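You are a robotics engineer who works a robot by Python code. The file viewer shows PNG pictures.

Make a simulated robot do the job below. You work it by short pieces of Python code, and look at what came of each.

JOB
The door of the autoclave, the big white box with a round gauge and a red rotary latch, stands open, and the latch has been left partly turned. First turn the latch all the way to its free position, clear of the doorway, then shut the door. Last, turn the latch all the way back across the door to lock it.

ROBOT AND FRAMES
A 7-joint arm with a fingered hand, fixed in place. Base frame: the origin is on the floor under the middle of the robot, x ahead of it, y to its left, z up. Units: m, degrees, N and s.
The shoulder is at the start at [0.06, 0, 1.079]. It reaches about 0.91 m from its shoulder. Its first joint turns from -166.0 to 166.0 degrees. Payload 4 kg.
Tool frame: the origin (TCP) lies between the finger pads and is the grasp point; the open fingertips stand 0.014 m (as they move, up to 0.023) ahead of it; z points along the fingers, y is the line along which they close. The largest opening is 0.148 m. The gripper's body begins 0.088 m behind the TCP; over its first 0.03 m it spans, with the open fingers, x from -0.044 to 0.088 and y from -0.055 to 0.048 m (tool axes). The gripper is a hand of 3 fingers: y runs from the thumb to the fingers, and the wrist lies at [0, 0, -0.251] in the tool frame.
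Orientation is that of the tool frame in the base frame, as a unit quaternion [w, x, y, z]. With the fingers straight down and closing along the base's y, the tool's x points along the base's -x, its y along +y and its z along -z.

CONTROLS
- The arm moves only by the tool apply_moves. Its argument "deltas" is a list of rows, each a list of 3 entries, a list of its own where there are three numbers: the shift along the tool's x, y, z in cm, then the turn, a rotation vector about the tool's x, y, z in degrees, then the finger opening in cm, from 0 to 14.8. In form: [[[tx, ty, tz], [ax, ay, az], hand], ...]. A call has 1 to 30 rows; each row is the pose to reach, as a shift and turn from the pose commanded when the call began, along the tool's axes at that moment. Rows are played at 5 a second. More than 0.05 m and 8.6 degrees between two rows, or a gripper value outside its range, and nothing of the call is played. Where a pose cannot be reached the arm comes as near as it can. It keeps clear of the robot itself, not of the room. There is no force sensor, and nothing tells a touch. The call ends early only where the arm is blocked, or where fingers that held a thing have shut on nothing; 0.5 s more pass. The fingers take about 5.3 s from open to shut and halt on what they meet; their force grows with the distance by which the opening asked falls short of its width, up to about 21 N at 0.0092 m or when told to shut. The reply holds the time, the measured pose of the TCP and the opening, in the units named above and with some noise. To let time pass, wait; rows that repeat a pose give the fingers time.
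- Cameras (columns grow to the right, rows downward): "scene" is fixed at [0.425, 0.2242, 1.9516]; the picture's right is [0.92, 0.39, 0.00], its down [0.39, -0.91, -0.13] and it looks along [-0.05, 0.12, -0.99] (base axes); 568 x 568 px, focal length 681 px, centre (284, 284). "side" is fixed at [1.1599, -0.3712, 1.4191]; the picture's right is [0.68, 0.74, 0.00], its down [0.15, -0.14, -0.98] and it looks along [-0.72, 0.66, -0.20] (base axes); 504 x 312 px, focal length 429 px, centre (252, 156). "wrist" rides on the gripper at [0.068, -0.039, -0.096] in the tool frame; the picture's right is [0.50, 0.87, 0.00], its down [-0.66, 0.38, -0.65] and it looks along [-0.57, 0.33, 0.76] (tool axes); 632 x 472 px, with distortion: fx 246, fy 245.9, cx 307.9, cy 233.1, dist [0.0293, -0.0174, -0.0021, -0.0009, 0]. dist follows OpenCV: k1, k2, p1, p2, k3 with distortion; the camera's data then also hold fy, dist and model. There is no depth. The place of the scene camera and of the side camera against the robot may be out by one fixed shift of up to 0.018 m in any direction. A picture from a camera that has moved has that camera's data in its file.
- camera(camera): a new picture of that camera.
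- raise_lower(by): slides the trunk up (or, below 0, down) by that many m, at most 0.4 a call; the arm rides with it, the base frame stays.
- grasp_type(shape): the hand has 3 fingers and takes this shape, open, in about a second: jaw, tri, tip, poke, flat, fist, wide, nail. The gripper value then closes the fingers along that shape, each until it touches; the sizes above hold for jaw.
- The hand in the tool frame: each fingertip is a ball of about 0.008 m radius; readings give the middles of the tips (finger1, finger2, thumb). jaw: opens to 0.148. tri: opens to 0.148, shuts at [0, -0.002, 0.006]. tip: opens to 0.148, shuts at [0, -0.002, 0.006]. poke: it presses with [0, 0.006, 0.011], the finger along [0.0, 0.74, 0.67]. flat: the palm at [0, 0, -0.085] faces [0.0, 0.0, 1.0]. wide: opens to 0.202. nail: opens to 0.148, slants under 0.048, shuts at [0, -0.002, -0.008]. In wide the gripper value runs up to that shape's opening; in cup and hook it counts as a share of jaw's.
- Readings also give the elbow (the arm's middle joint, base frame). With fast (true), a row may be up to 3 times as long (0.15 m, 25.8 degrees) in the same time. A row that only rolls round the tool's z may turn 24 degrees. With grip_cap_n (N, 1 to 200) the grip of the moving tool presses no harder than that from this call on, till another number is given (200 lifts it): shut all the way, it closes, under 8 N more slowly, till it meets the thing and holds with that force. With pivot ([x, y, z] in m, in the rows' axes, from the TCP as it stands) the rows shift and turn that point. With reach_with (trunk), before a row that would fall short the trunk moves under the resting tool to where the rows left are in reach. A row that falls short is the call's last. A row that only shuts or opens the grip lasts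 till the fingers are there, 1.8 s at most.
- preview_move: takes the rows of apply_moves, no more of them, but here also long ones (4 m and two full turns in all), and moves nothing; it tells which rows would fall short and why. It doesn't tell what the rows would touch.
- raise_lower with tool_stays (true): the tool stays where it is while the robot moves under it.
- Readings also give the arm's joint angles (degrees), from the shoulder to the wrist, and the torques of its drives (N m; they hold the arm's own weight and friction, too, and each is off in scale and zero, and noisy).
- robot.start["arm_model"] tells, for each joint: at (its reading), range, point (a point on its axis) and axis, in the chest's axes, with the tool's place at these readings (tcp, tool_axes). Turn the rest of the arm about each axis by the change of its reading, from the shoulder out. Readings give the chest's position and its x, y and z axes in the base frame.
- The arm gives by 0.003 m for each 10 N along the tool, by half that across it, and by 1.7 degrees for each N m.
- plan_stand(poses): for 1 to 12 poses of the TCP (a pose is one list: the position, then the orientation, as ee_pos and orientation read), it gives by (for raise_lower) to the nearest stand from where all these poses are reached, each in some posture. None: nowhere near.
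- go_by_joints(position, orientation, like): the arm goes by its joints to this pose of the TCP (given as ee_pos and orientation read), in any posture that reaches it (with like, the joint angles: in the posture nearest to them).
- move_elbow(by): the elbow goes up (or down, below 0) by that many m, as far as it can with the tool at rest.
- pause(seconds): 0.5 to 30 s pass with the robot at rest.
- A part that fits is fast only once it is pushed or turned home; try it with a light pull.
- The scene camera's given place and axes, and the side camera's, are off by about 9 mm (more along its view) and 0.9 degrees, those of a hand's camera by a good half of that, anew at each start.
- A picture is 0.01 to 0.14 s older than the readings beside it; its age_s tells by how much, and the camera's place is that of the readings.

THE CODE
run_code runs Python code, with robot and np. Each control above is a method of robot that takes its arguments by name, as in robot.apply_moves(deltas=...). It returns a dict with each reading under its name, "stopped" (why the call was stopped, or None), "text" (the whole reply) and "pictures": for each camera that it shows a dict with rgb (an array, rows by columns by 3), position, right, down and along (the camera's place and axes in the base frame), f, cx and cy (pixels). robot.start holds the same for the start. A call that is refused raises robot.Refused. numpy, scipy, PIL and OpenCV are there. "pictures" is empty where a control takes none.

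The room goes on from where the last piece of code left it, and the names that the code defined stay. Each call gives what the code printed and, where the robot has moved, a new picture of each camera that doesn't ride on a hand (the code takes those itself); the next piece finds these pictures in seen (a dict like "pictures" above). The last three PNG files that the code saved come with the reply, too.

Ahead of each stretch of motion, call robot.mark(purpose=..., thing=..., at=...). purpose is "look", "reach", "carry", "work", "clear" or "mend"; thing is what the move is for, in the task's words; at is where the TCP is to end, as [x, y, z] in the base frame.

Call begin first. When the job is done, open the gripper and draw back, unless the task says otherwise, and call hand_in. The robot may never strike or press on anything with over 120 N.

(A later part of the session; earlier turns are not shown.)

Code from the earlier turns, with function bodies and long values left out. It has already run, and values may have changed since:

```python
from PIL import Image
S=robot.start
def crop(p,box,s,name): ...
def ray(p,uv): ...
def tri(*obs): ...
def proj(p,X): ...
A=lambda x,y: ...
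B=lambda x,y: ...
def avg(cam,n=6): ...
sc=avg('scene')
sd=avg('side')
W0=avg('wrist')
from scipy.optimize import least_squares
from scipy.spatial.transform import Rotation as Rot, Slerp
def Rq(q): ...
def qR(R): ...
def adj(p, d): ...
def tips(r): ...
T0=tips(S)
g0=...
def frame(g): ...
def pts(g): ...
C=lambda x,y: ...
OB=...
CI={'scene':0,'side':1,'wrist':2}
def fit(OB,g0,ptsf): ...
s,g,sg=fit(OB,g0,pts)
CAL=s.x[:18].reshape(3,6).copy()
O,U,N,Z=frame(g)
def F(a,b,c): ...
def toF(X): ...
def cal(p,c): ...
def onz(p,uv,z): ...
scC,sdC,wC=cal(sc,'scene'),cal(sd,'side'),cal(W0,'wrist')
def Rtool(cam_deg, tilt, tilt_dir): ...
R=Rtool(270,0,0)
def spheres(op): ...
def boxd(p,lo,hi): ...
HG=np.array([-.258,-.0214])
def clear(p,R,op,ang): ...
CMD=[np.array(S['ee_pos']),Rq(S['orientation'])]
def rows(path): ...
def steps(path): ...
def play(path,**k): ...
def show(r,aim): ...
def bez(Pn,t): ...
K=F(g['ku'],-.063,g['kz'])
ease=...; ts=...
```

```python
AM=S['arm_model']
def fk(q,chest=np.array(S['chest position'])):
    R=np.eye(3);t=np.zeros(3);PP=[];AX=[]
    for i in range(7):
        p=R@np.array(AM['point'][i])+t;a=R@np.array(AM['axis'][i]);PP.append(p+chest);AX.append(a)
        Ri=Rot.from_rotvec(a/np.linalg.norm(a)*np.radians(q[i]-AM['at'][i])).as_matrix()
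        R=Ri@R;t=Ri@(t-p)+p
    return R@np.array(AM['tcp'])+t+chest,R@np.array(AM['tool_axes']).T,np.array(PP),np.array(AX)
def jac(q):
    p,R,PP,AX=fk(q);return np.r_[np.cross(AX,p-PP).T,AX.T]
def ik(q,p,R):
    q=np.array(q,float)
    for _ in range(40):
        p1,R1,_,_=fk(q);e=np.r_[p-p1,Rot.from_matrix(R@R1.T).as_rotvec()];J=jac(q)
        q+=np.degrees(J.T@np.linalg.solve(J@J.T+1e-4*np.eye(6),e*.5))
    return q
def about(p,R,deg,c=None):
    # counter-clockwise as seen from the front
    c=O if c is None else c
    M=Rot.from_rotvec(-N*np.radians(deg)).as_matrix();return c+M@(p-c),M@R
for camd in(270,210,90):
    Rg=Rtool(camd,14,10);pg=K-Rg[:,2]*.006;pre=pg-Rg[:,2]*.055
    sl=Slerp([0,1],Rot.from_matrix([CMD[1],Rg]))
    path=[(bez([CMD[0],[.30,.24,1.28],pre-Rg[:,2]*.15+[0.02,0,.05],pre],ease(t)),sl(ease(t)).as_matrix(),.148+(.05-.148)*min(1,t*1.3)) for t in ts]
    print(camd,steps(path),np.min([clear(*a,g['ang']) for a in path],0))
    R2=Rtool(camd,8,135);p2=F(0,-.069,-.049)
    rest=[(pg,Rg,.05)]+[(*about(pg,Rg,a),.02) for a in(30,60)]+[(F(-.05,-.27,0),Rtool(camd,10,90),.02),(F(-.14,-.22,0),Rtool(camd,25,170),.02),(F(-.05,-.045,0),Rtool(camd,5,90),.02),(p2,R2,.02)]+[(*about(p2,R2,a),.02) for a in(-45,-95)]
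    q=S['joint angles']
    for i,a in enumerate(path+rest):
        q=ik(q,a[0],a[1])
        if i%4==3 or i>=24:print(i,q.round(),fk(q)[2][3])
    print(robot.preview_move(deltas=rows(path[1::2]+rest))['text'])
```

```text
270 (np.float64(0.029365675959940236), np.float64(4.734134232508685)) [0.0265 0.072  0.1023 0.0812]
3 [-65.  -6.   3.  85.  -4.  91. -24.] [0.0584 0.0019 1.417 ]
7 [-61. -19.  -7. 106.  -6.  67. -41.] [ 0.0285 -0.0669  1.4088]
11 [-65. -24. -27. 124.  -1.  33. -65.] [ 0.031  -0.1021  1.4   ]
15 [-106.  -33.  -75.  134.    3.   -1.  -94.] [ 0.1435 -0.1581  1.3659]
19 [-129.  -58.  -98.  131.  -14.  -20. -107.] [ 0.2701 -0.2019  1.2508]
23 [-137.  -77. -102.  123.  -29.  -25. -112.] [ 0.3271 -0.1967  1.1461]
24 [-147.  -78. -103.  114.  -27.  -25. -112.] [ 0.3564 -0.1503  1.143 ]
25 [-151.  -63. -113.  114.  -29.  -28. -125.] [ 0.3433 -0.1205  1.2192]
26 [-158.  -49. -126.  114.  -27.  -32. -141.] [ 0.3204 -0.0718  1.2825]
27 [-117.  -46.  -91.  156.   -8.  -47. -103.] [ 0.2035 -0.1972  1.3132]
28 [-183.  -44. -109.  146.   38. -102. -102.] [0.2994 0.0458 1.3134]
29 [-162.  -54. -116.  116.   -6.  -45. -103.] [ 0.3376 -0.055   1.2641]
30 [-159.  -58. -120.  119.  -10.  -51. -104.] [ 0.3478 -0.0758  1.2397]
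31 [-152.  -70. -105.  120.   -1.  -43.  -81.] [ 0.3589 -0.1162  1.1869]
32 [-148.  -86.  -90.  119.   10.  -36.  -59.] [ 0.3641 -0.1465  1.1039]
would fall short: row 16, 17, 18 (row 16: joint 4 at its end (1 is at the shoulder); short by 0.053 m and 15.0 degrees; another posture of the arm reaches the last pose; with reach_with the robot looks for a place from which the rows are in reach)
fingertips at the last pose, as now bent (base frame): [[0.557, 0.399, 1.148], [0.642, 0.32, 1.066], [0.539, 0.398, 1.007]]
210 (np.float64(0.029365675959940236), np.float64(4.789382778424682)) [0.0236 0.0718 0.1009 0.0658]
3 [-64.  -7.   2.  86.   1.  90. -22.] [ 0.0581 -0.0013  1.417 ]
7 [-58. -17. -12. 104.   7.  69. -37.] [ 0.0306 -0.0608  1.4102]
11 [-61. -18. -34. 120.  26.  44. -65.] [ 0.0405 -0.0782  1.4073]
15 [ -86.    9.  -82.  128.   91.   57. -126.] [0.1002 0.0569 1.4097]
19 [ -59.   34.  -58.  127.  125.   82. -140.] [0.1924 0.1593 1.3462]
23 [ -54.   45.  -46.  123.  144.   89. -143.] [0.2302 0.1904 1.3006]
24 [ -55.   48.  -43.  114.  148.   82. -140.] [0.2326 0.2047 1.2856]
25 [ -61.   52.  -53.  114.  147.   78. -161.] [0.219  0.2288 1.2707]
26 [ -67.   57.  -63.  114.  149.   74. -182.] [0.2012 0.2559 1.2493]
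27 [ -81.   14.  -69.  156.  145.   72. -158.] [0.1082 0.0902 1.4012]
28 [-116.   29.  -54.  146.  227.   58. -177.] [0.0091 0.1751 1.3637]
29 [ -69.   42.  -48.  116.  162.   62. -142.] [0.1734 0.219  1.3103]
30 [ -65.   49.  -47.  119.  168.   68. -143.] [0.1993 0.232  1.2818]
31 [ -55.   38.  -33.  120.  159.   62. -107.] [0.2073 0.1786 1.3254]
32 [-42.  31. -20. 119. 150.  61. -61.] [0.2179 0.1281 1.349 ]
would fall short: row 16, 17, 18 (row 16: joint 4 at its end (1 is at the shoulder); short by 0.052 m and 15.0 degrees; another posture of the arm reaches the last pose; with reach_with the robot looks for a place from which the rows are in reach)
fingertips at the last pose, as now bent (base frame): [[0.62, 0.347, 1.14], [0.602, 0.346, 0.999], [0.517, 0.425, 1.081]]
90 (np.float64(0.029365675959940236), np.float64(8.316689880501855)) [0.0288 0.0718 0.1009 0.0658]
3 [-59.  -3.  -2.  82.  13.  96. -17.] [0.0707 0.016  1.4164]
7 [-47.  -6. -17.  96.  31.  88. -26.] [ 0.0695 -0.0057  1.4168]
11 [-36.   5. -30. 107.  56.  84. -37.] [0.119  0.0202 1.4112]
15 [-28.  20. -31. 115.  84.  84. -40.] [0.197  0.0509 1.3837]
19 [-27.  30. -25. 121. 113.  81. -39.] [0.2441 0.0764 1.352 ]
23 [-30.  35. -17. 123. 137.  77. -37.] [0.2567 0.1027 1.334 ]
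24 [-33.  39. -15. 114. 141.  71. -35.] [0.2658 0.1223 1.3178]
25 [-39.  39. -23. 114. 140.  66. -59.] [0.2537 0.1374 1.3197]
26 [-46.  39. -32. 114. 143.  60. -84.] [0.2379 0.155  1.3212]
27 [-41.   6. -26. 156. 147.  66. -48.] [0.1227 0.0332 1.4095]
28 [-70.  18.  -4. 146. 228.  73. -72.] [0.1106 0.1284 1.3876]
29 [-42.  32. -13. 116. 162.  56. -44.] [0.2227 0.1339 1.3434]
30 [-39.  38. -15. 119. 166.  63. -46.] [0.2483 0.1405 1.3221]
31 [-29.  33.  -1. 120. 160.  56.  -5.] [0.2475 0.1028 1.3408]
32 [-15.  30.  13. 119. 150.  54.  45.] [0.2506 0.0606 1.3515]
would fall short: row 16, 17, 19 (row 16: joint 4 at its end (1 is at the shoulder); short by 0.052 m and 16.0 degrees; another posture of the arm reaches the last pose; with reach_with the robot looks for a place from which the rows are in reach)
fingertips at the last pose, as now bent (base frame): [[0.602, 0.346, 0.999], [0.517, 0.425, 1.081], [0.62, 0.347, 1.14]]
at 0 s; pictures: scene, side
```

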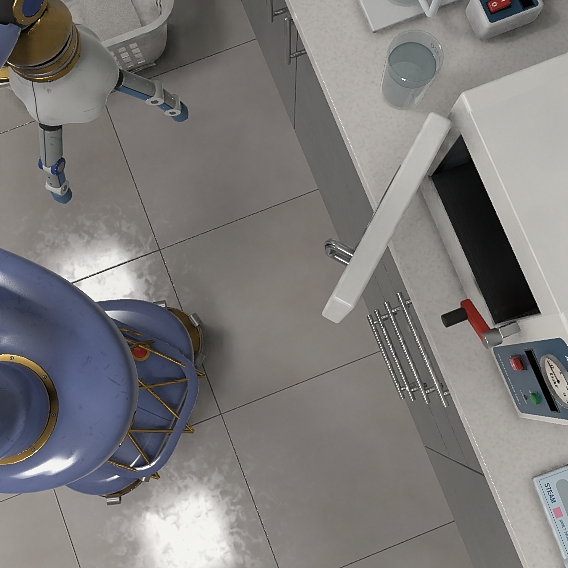

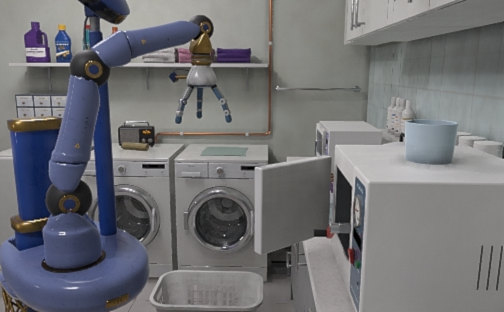

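```python
Rg=Rtool(95,15,15);pg=K-Rg[:,2]*.006;pre=pg-Rg[:,2]*.055
sl=Slerp([0,1],Rot.from_matrix([CMD[1],Rg]))
path=[(bez([CMD[0],[.30,.24,1.28],pre-Rg[:,2]*.15+[0.025,0,.05],pre],ease(t)),sl(ease(t)).as_matrix(),.148+(.05-.148)*min(1,t*1.3)) for t in ts]
print(steps(path),np.min([clear(*a,g['ang']) for a in path],0))
R2=Rtool(150,13,70);p2=F(0,-.063,-.049)-R2[:,2]*.006
Rp=Rtool(150,30,55)
rest=[(pg,Rg,.05)]+[(*about(pg,Rg,a),.02) for a in(30,60)]+[(F(-.02,-.19,-.02),Rp,.02),(F(-.11,-.25,0.02),Rp,.02),(F(-.15,-.2,0.02),Rp,.02),(F(-.05,-.045,0.02),Rtool(150,15,60),.02),(p2,R2,.02)]+[(*about(p2,R2,a),.02) for a in(-45,-95)]
q=S['joint angles']
for i,a in enumerate(path+rest):
    q=ik(q,a[0],a[1])
    if i%4==3 or i>=24:print(i,q.round(),fk(q)[2][3],fk(q)[2][5])
print(robot.preview_move(deltas=rows(path[1::2]+rest))['text'])
```

```text
(np.float64(0.029546626649349775), np.float64(8.097967557809413)) [0.0287 0.0711 0.1001 0.0674]
3 [-60.  -3.  -2.  82.  12.  95. -17.] [0.0701 0.0153 1.4165] [0.2355 0.279  1.5118]
7 [-48.  -6. -17.  96.  30.  87. -26.] [ 0.0679 -0.0073  1.4168] [0.3466 0.1571 1.452 ]
11 [-37.   4. -30. 106.  54.  83. -37.] [0.1153 0.0184 1.4119] [0.4307 0.0514 1.3385]
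15 [-28.  19. -32. 114.  83.  82. -42.] [0.1919 0.0498 1.3862] [0.4617 0.0101 1.2086]
19 [-27.  29. -25. 120. 111.  79. -41.] [0.2391 0.0755 1.3555] [0.4504 0.0404 1.1104]
23 [-31.  34. -18. 123. 135.  76. -40.] [0.2529 0.1019 1.3373] [0.4267 0.0988 1.0621]
24 [-33.  38. -16. 114. 139.  70. -38.] [0.263  0.1222 1.3202] [0.4549 0.1459 1.0584]
25 [-40.  38. -24. 114. 139.  64. -62.] [0.2494 0.1375 1.323 ] [0.4566 0.1441 1.0721]
26 [-47.  38. -33. 114. 143.  58. -88.] [0.2326 0.1562 1.3242] [0.4533 0.1475 1.0852]
27 [-43.  20. -37. 127. 108.  60. -73.] [0.179  0.0803 1.385 ] [0.4058 0.0587 1.1525]
28 [-54.  -4. -34. 143. 111.  41. -76.] [ 0.0804 -0.0069  1.4163] [0.2999 0.0807 1.1925]
29 [-59.   2. -29. 137. 122.  37. -78.] [0.0982 0.0291 1.4136] [0.3075 0.1443 1.1925]
30 [-52.  30. -31. 111. 139.  49. -79.] [0.1965 0.143  1.3532] [0.4426 0.1923 1.146 ]
31 [-47.  39. -32. 115. 145.  61. -85.] [0.2363 0.1584 1.3201] [0.4502 0.1475 1.0751]
32 [-36.  38. -19. 115. 142.  68. -48.] [0.2564 0.1303 1.3214] [0.4488 0.149  1.0595]
33 [-27.  38.  -5. 116. 146.  75.  -8.] [0.2701 0.1042 1.3225] [0.4388 0.1592 1.0496]
every row is in reach
fingertips at the last pose, as now bent (base frame): [[0.648, 0.327, 1.068], [0.545, 0.403, 1.007], [0.547, 0.386, 1.148]]
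at 0 s; pictures: scene, side
```

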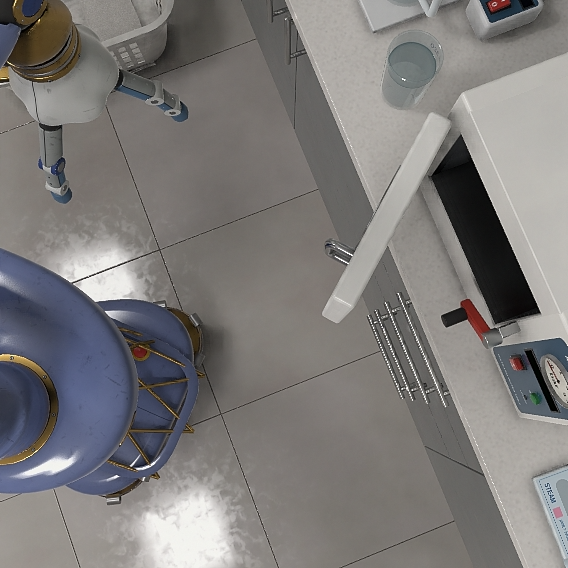

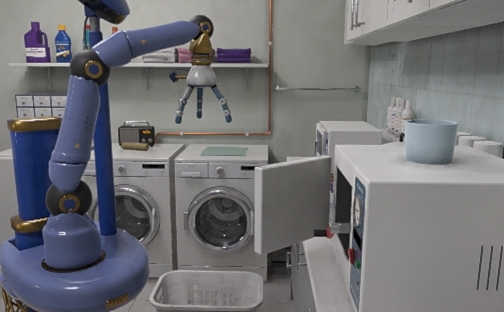

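```python
robot.mark(purpose='reach',thing='red rotary latch',at=pg.tolist())
r1=play(path)
W1=avg('wrist',4);sc1=avg('scene',4);sd1=avg('side',4)
Image.fromarray(W1['rgb']).resize((1264,944),Image.BICUBIC).save('c.png')
crop(sc1,(340,260,540,420),6,'a.png');crop(sd1,(230,190,370,290),8,'b.png')
Q=pts(g)
for k in('kt','kb','hubf','hubb','wbr','red','green'):print(k,proj(cal(W1,'wrist'),Q[k])*2)
for X in tips(r1):print((proj(scC,X)-[340,260])*6,(proj(sdC,X)-[230,190])*8,proj(cal(W1,'wrist'),X)*2)
```

```text
t 5.3 pos(u,n,z) [-0.0253 -0.1217 -0.0251] err mm [-0.6831  0.1751 -0.5761] rot err [-0.2541  0.0204  0.0068]
 open 0.0489 [[0.0285, 0.0158, 0.0059], [-0.0274, 0.0166, 0.0053], [0.0002, -0.0338, 0.0059]] 
 q [-29.9, 34.0, -17.0, 122.9, 134.5, 74.9, -40.5] tau [0.24, -13.4, -1.44, -4.73, 0.49, 0.75, -0.04] elbow [0.2562, 0.1002, 1.3376]
kt [614.2412 367.4523]
kb [635.4719 323.0326]
hubf [773.3267 261.5648]
hubb [777.4569 213.941 ]
wbr [703.6301 387.8802]
red [853.9537 355.5372]
green [984.5204 366.6143]
[579.6887 586.0262] [568.0864 318.6607] [748.6735 396.407 ]
[449.691  517.5348] [523.0486 459.726 ] [625.3865 539.0898]
[409.9236 367.3048] [504.2523 261.8611] [497.2283 394.8036]
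at 5 s; pictures: scene, side, c.png, a.png, b.png
```

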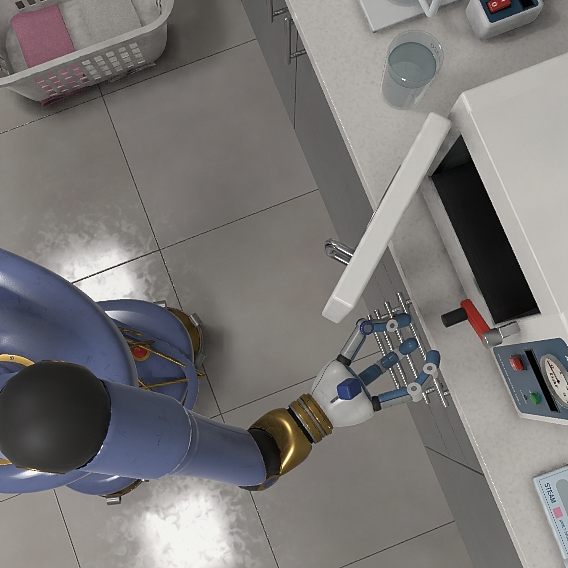

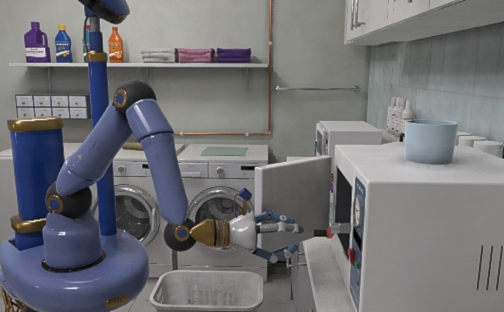

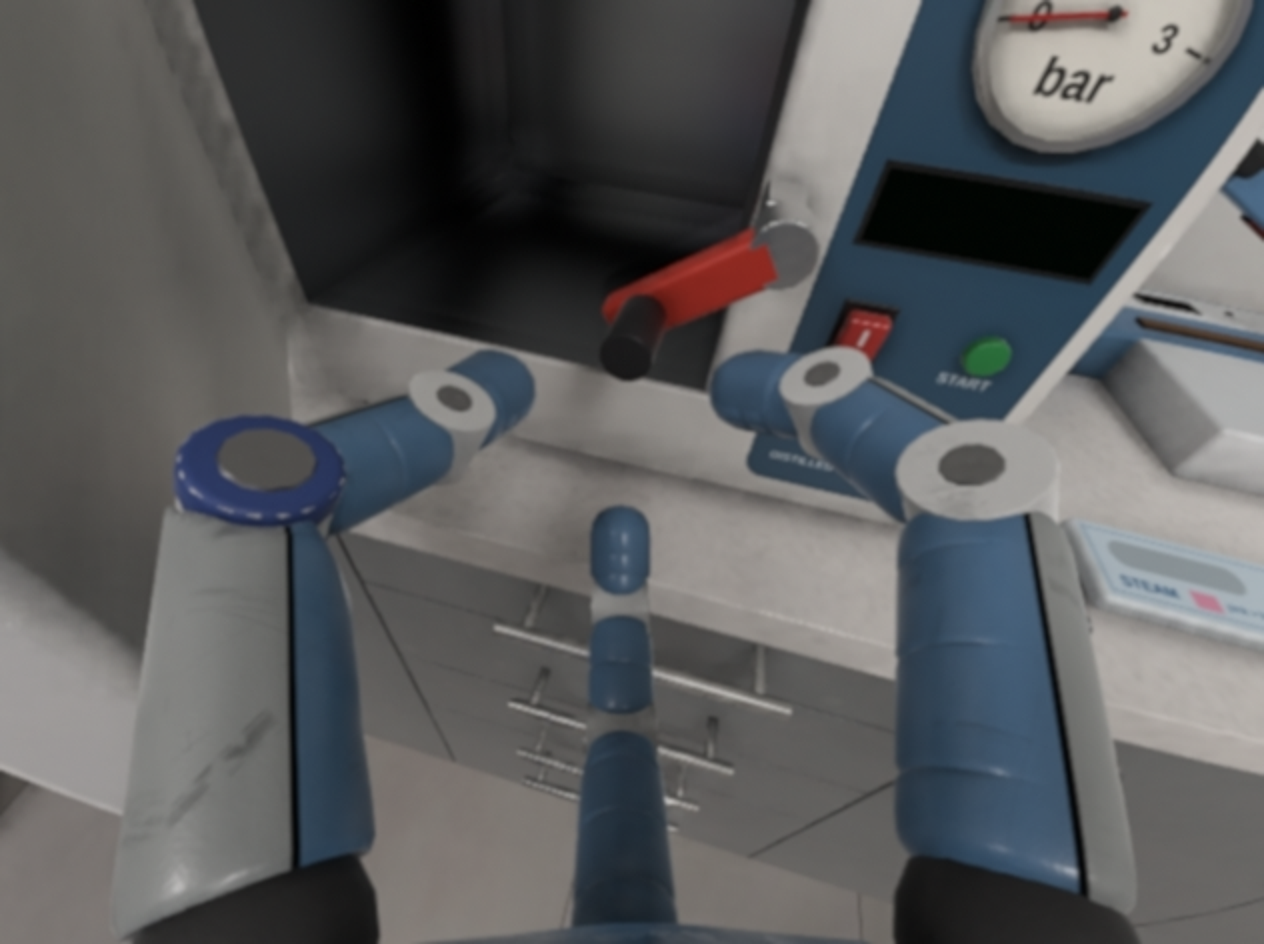

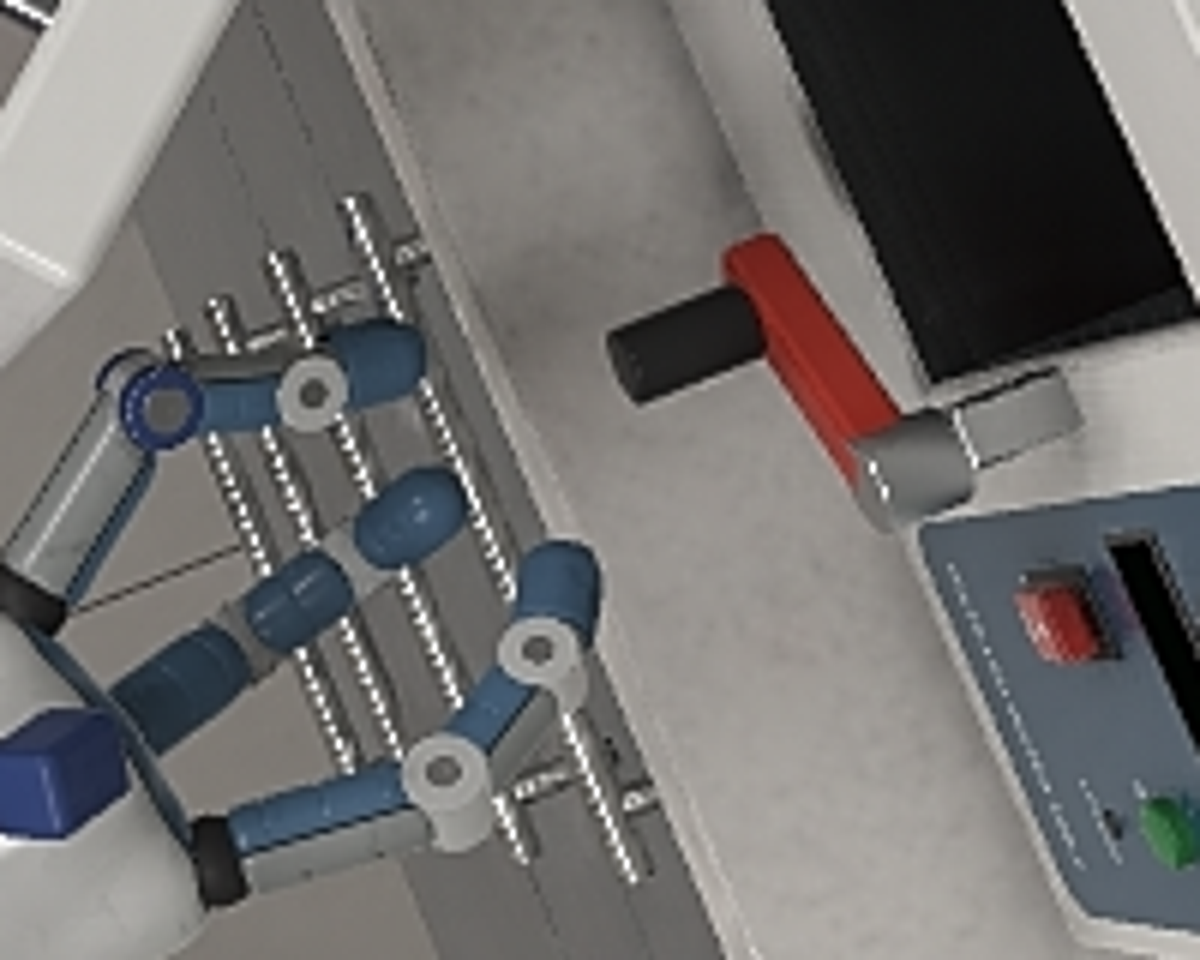

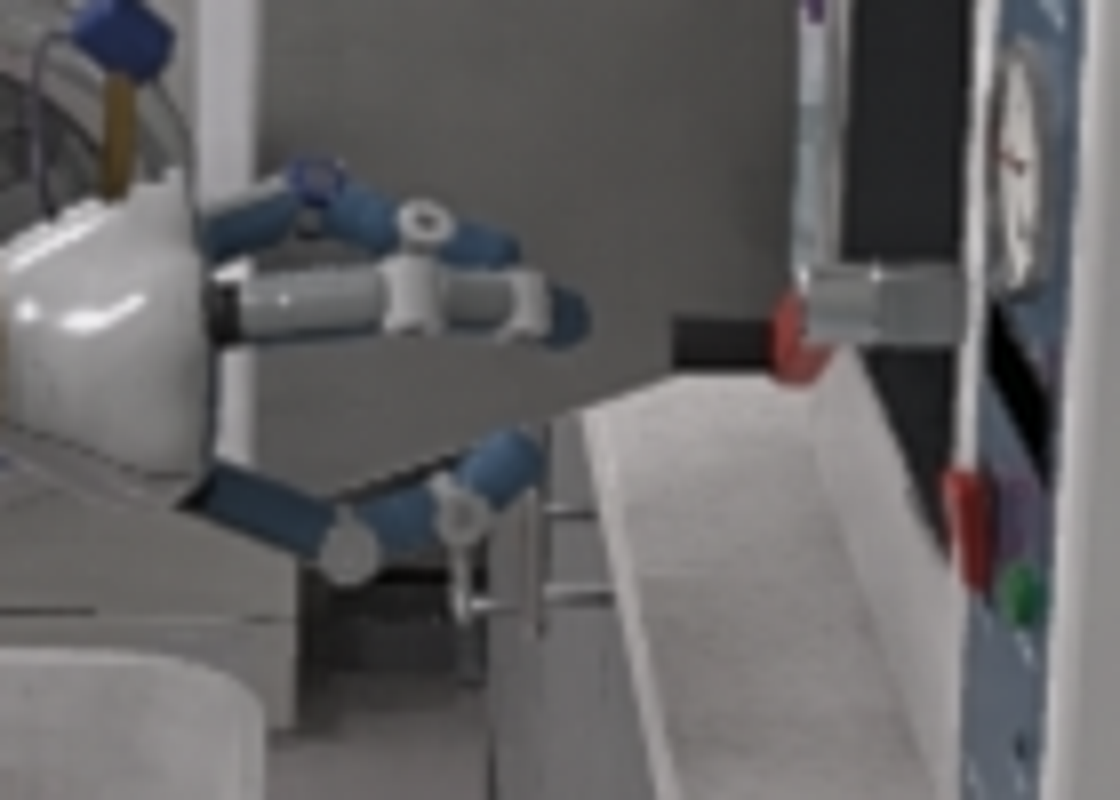

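```python
T1=tips(r1)
a6=lambda x,y:(340+x/6,260+y/6);b8=lambda x,y:(230+x/8,190+y/8);h=lambda x,y:(x/2,y/2)
OB1=OB+[('scene',sc,T1[0],a6(560,580),.7),('scene',sc,T1[1],a6(427,507),.7),('scene',sc,T1[2],a6(388,358),.7),
('side',sd,T1[0],b8(562,318),.5),('side',sd,T1[1],b8(514,457),.5),('side',sd,T1[2],b8(493,255),.7),
('wrist',W1,T1[0],h(749,391),1.5),('wrist',W1,T1[1],h(620,535),1.5),('wrist',W1,T1[2],h(497,388),1.5)]
OB1+=[('wrist',W1,k,h(*v),1) for k,v in dict(kt=(625,357),hubf=(785,254),wbr=(708,387),wbl=(306,302),green=(989,358),gauge=(1116,14)).items()]
s,g,sg=fit(OB1,g0,pts)
print(s.x[:18].reshape(3,6));print({k:(round(float(g[k]),4),round(float(sg[k]),4)) for k in g})
for i,o in enumerate(OB1):print(o[0],o[2] if isinstance(o[2],str) else 'tip',(s.fun[2*i:2*i+2]*o[4]).round(1),end='; ')
CAL=s.x[:18].reshape(3,6).copy();O,U,N,Z=frame(g);scC,sdC=cal(sc,'scene'),cal(sd,'side')
print(K,F(g['ku'],-.063,g['kz']),np.hypot(g['ku'],g['kz']),np.degrees(np.arctan2(-g['kz'],-g['ku'])))
crop(W1,(280,80,440,210),7,'c.png')
```

```text
[[-0.0129  0.0133  0.0232 -0.0007  0.0002 -0.0064]
 [-0.0027  0.011  -0.0079  0.0025  0.007  -0.0022]
 [-0.0027 -0.0027  0.004  -0.0005  0.004  -0.0012]]
{'ox': (0.6647, 0.0007), 'oy': (0.3817, 0.0008), 'oz': (1.0708, 0.0008), 'yaw': (0.7806, 0.0041), 'hubL': (0.0458, 0.0011), 'kt': (0.0763, 0.0011), 'kb': (0.0469, 0.0012), 'ku': (-0.0407, 0.0008), 'kz': (-0.0286, 0.001), 'dl': (-0.2366, 0.0011), 'dr': (-0.0113, 0.0008), 'dt': (0.0874, 0.0013), 'db': (-0.0847, 0.001), 'hu': (-0.2507, 0.0012), 'hn': (-0.0129, 0.0011), 'ang': (0.8596, 0.0052), 'L': (0.2436, 0.0011), 'th': (0.0266, 0.0009), 'zt': (0.1072, 0.0011), 'zb': (-0.1096, 0.0015), 'bl': (-0.2691, 0.0015), 'bt': (0.1367, 0.002), 'gu': (0.0693, 0.0008), 'gz': (0.0615, 0.0008), 'gn': (-0.0038,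 0.0012), 'ru': (0.0454, 0.0014), 'rz': (-0.0452, 0.0017), 'rn': (-0.0084, 0.0013), 'eu': (0.0942, 0.0009), 'ez': (-0.0406, 0.001), 'en': (-0.0043, 0.0012)}
scene f2 [-1.6  0.4]; scene th [ 0.3 -1.1]; scene tof [-0.8  1. ]; scene tif [0.6 0.8]; scene bof [ 0.4 -1.3]; scene bif [ 0.  -0.9]; scene tih [-0.3  0.3]; scene toh [ 0.1 -0.2]; scene wtl [0.8 0.4]; scene wtr [ 0.1 -0.4]; scene wbl [-0.4  0.7]; scene wbr [-1.3  0.3]; scene btl [-0.4  0.2]; scene kt [ 0.7 -0.3]; scene kb [-0.2 -0.1]; scene hubf [ 0.2 -0.3]; scene hubb [-0.4  1.3]; scene red [-0.3  0.1]; scene green [ 0.1 -0.4]; scene gauge [-0.3 -0.8]; side th [0.7 0.1]; side f1 [0.3 0. ]; side f2 [-0.4 -0.1]; side wr [-0.5  0.4]; side tof [-0.3 -0.1]; side tif [-0.3  0.2]; side bof [0.3 0.1]; side bif [-0.3  0.1]; side tih [0.2 0.3]; side wtl [-0.4 -1.1]; side wtr [0.5 1.2]; side wbr [-0.4  0.8]; side btl [ 0.3 -0.2]; side kt [-0.2 -0.5]; side kb [ 0.1 -0.2]; side hubf [-0.2 -0.3]; side hubb [ 1.4 -0.2]; side red [ 0.3 -0.1]; side green [ 0.1 -0.2]; side gauge [0.1 0.9]; wrist f2 [-1.6 -1.6]; wrist th [ 4.1 -4.7]; wrist f1 [-6.6 -5.6]; wrist tof [-0.9  1.1]; wrist tif [ 0.7 -0.3]; wrist bof [0.9 0.2]; wrist wtr [0.3 0.4]; wrist boh [0.6 0.3]; scene tip [-0.1 -0.4]; scene tip [0.8 0.3]; scene tip [0.7 0.3]; side tip [-0.7 -0.4]; side tip [-0.2 -0.3]; side tip [0.2 0.4]; wrist tip [-1.5  0.3]; wrist tip [ 2.3 -0.4]; wrist tip [0.3 1. ]; wrist kt [0.1 0.6]; wrist hubf [-0.4  0.1]; wrist wbr [-0.1  0.3]; wrist wbl [-0.6 -1.5]; wrist green [0.2 0.4]; wrist gauge [ 0.3 -0.3]; [0.5865 0.3656 1.0413] [0.5912 0.3663 1.0422] 0.04976027837419818 35.07184578710332
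at 5 s; pictures: c.png
```

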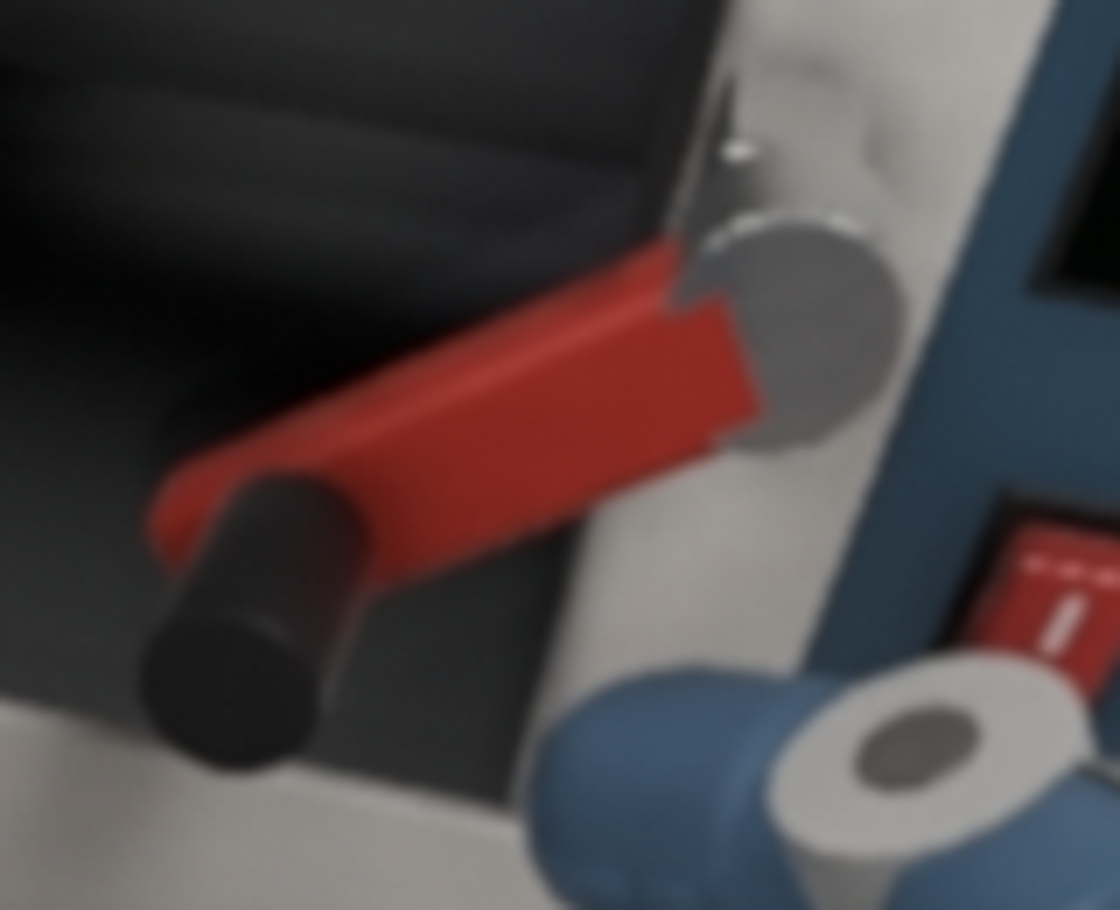

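```python
K=F(g['ku'],-.0625,g['kz']);pg=K-Rg[:,2]*.006
robot.mark(purpose='reach',thing='red rotary latch',at=pg.tolist())
p0=CMD[0]
path=[(bez([p0,pg-Rg[:,2]*.03,pg],t),Rg,o) for t,o in zip((.15,.38,.62,.82,.95,1),(.047,.043,.039,.035,.032,.029))]+[(pg,Rg,0)]
r2=play(path,grip_cap_n=14)
def look(n=3):
    global Wn,scn,sdn
    Wn=avg('wrist',n);scn=avg('scene',n);sdn=avg('side',n)
    Image.fromarray(Wn['rgb']).resize((1264,944),Image.BICUBIC).save('c.png')
    crop(scn,(368,240,568,400),6,'a.png');crop(sdn,(250,190,390,290),8,'b.png')
look()
```

```text
t 8.2 pos(u,n,z) [-0.0425 -0.0675 -0.0288] err mm [-3.2501  0.8085 -0.5847] rot err [-0.2966 -0.1309  0.0291]
 open 0.0173 [[0.0144, 0.0067, 0.0041], [-0.0132, 0.0069, 0.004], [-0.0003, -0.0112, 0.0047]] 
 q [-33.4, 38.7, -15.9, 112.8, 138.4, 69.2, -37.6] tau [1.49, -13.42, -2.46, -4.55, 0.82, 0.35, -0.03] elbow [0.2642, 0.1223, 1.3202]
at 8 s; pictures: scene, side, c.png, a.png, b.png
```

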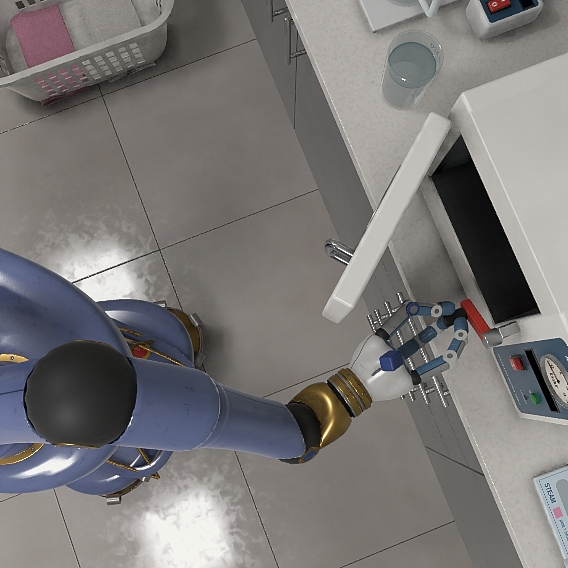

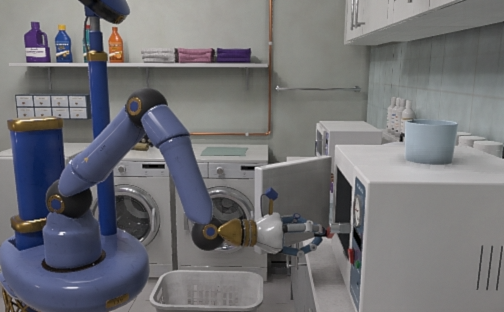

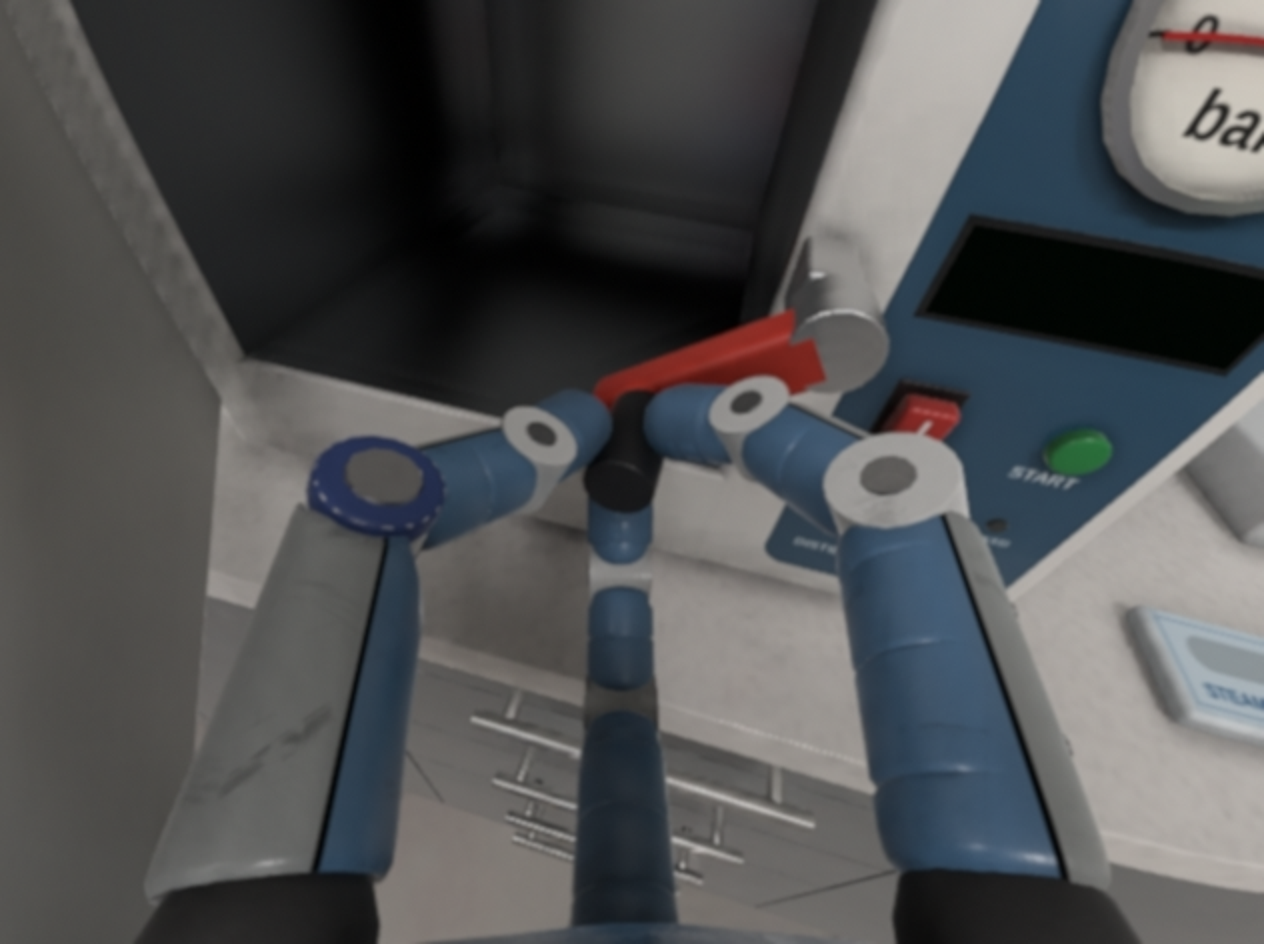

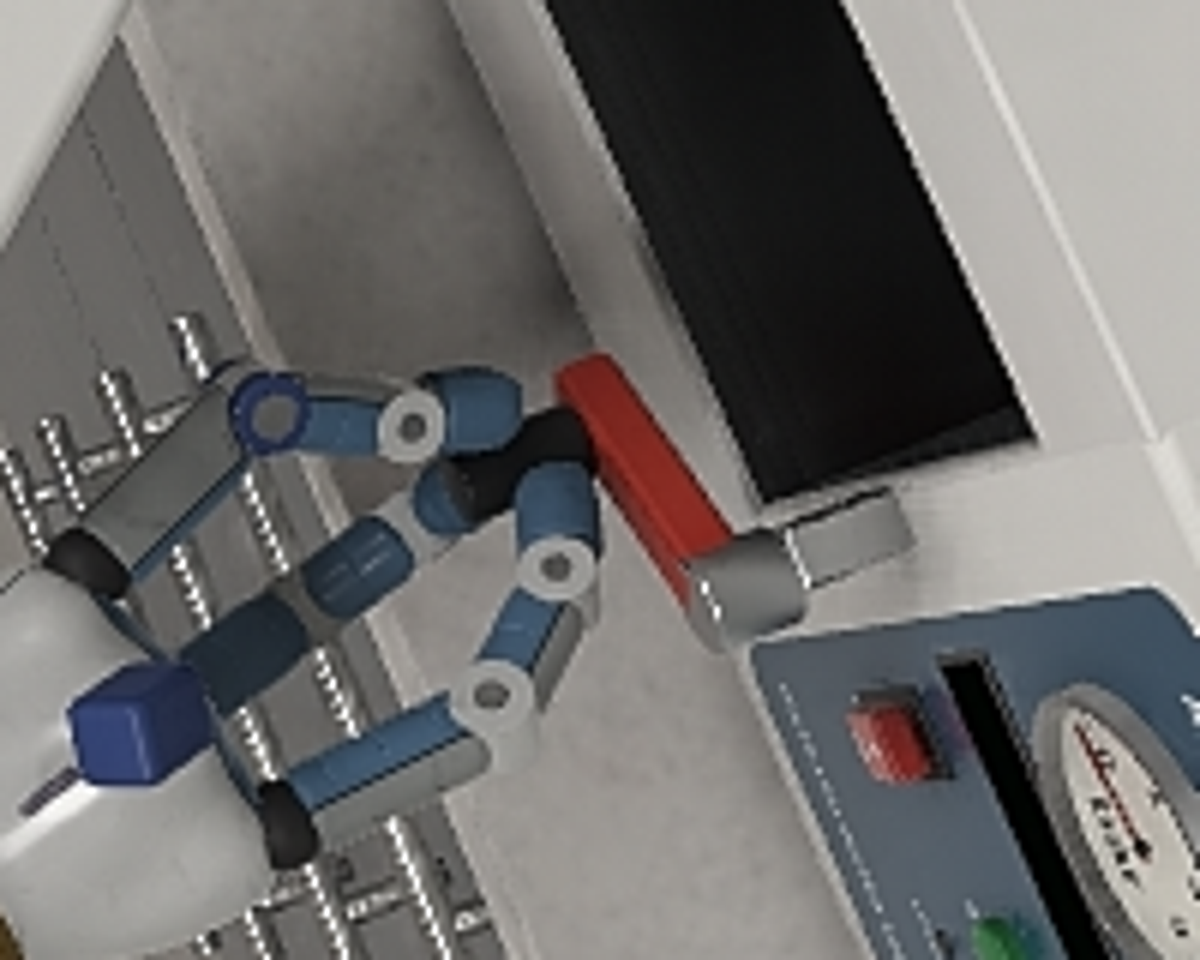

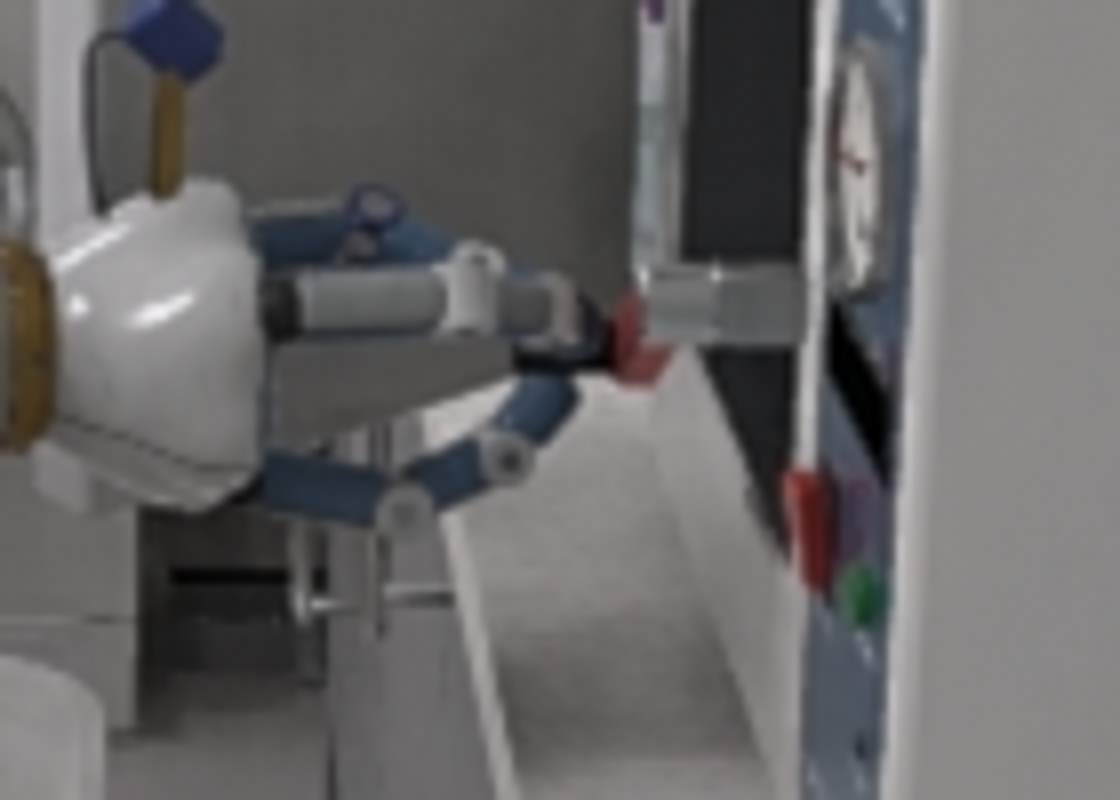

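```python
def state(n=6):
    L=[robot.camera(camera='side') for _ in range(n)]
    m=lambda k:np.mean([l[k] for l in L],0)
    R=Rot.from_matrix([Rq(l['orientation']) for l in L]).mean().as_matrix()
    d=dict(p=m('ee_pos'),R=R,tips=m('fingertips'),tau=m('joint torques'),q=m('joint angles'))
    d['T']=np.array([toF(d['p']+R@t) for t in d['tips']])
    print('state',toF(d['p']),'err',(toF(d['p'])-toF(CMD[0]))*1000,'rot',np.array([U,N,Z])@np.degrees(Rot.from_matrix(R@CMD[1].T).as_rotvec()),'tau',d['tau'].round(2),'\n tips mid',d['T'].mean(0),'radii',np.hypot(*d['tips'][:,:2].T))
    return d
try: st2=state()
except Exception as e: print('no readings',e)
path=[(*about(pg,Rg,a),0) for a in(2,6,12,18,24,30,36,42,47,51,54,56,57)]
print(np.min([clear(a[0],a[1],.02,g['ang']) for a in path],0))
robot.mark(purpose='work',thing='red rotary latch',at=path[-1][0].tolist())
r3=play(path)
look()
try: st3=state()
except Exception as e: print('no readings',e)
```

```text
no readings 'orientation'
[0.0174 0.0548 0.0502 0.0503]
t 11.1 pos(u,n,z) [ 0.0011 -0.067  -0.0507] err mm [-1.2065  1.2985 -2.4095] rot err [-0.2842  0.264   0.0915]
 open 0.017 [[0.0136, 0.0073, 0.0039], [-0.0132, 0.0069, 0.004], [-0.0003, -0.0112, 0.0047]] 
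 q [-45.1, 38.7, -30.6, 112.9, 141.7, 58.3, -85.3] tau [1.81, -16.14, -4.63, -6.89, 1.38, 1.12, 0.02] elbow [0.2411, 0.1522, 1.3214]
no readings 'orientation'
at 11 s; pictures: scene, side, c.png, a.png, b.png
```

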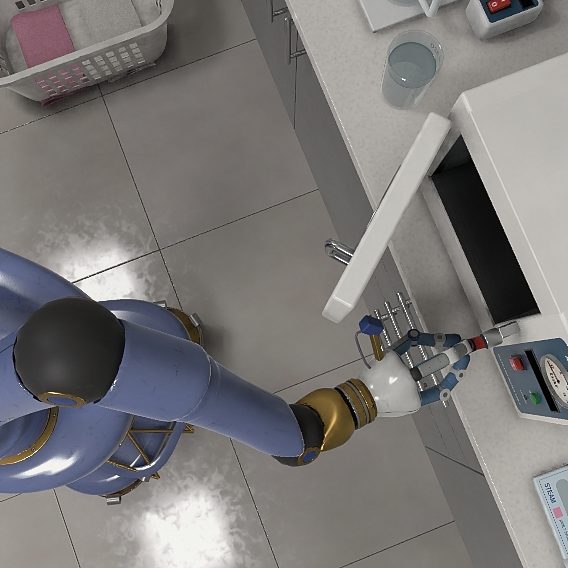

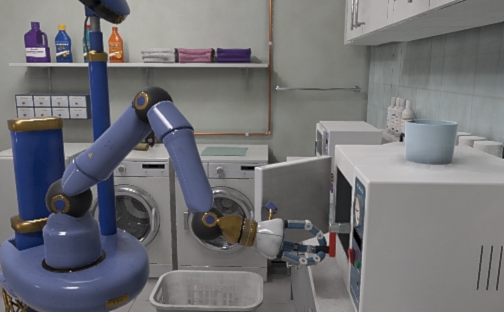

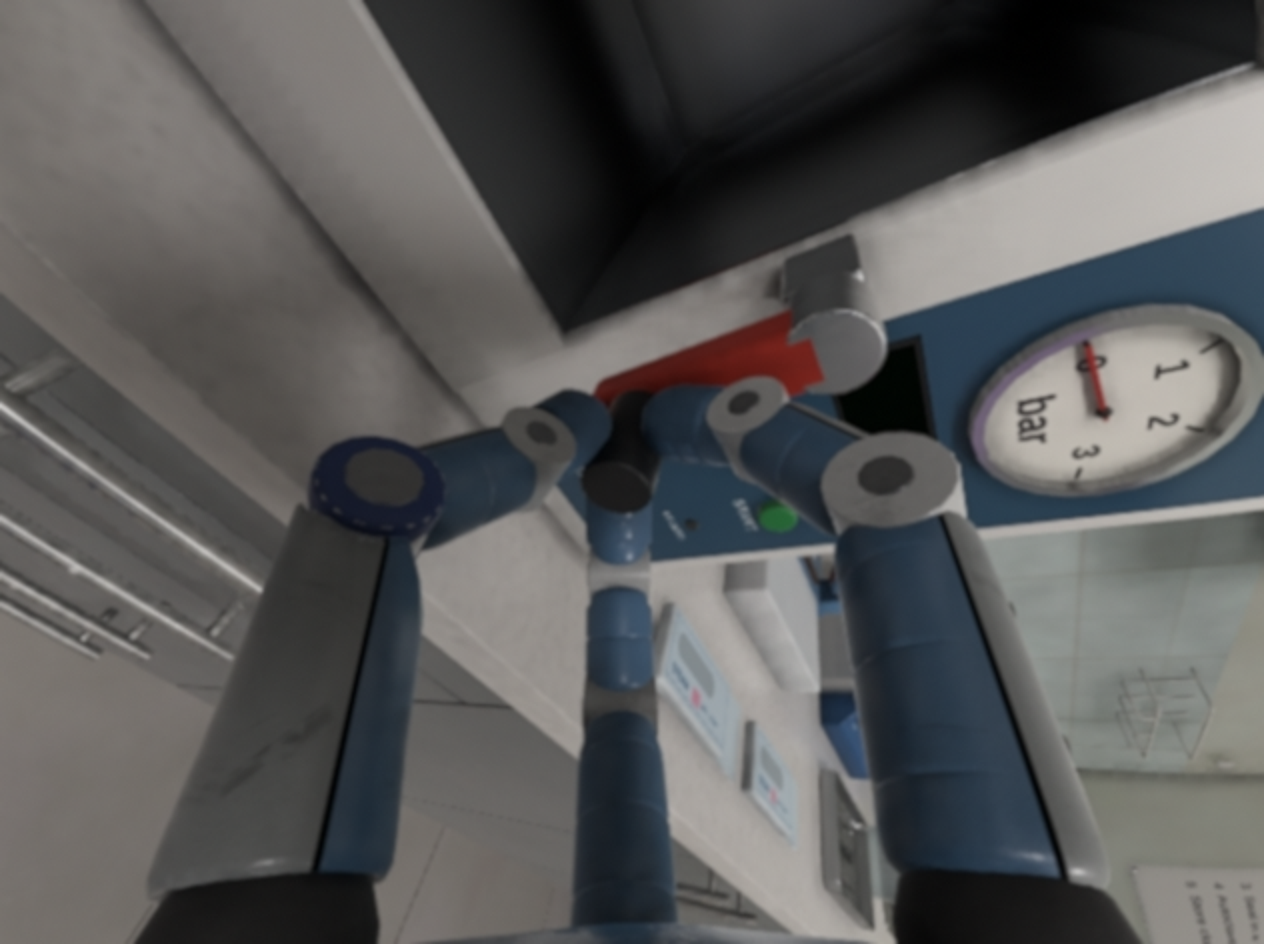

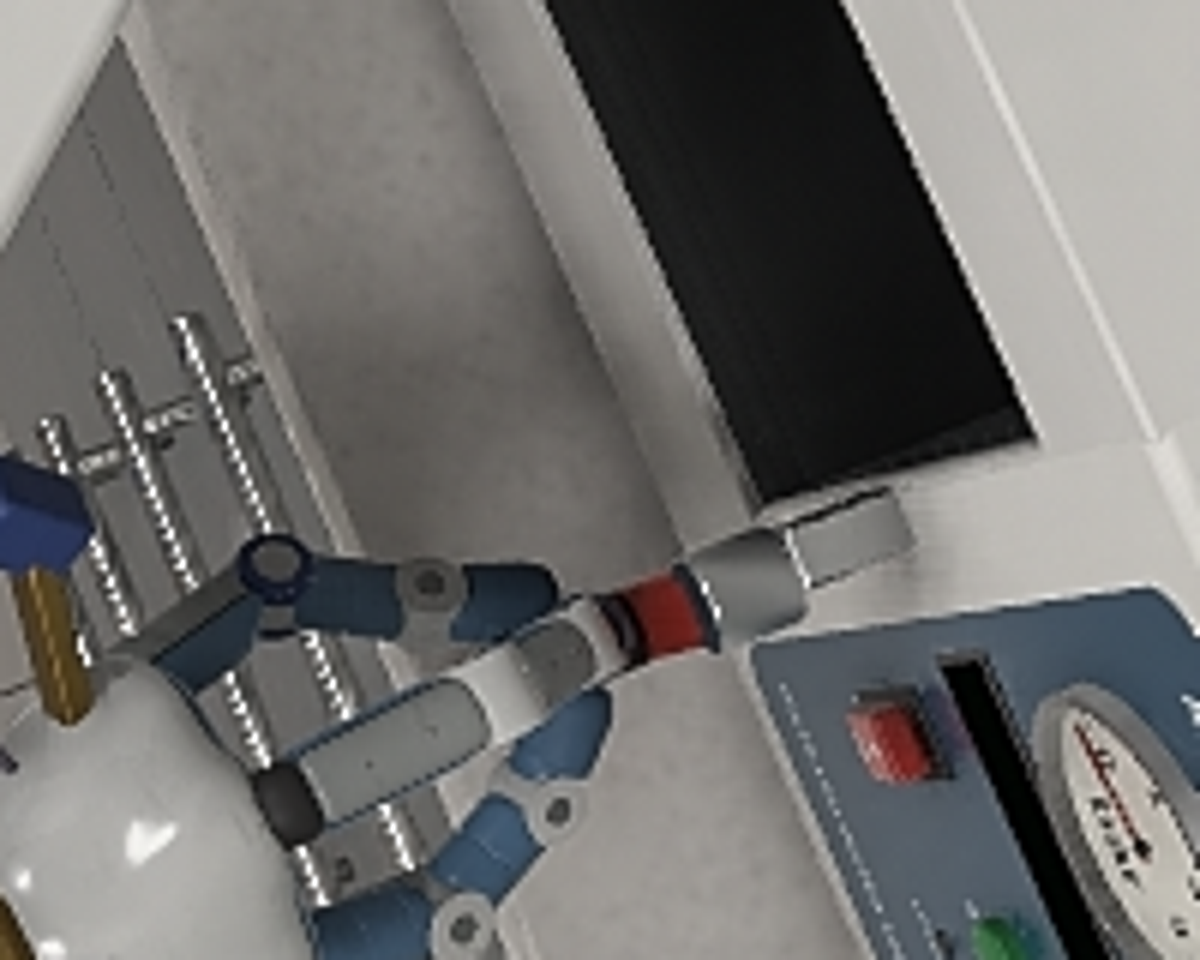

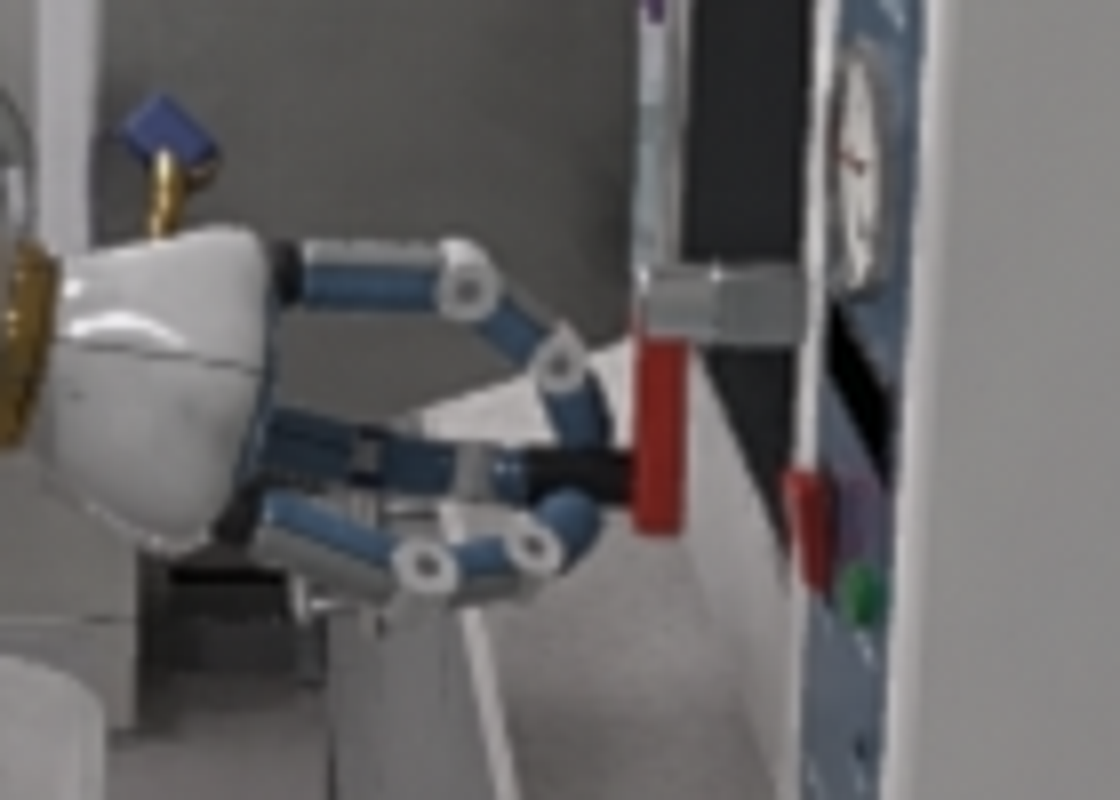

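```python
W3,sc3,sd3=Wn,scn,sdn
def onn(p,uv,n):
    o,d=ray(p,uv);return toF(o+d*((F(0,n,0)-o)@N)/(d@N))
def redc(p,box):
    a=p['rgb'][box[1]:box[3],box[0]:box[2]].astype(float);m=np.clip(a[...,0]-(a[...,1]+a[...,2])/2-15,0,None)
    y,x=np.mgrid[:m.shape[0],:m.shape[1]];return np.array([(m*x).sum()/m.sum()+box[0]+.5,(m*y).sum()/m.sum()+box[1]+.5])
print('knob',onn(cal(W3,'wrist'),h(616,487),-.0763),'hub',onn(cal(W3,'wrist'),h(837,351),-.0458))
path=[(*about(pg,Rg,a),0) for a in(59,61)]
robot.mark(purpose='work',thing='red rotary latch',at=path[-1][0].tolist())
r4=play(path)
look()
print(redc(sc3,(462,328,492,356)),redc(scn,(462,328,492,356)))
```

```text
knob [ 0.     -0.0763 -0.049 ] hub [-0.0009 -0.0458  0.0003]
t 11.9 pos(u,n,z) [ 0.0053 -0.0678 -0.05  ] err mm [-0.3212  0.4702 -1.9854] rot err [-0.1398  0.0155  0.2909]
 open 0.017 [[0.0136, 0.0073, 0.0039], [-0.0132, 0.0069, 0.004], [0.0001, -0.0127, 0.0056]] 
 q [-46.0, 38.9, -31.9, 112.9, 142.4, 58.0, -89.1] tau [2.23, -16.86, -4.59, -7.94, 1.61, 1.38, 0.06] elbow [0.2367, 0.1546, 1.3238]
[479.3119 342.8377] [480.3455 345.0964]
at 12 s; pictures: scene, side, c.png, a.png, b.png
```

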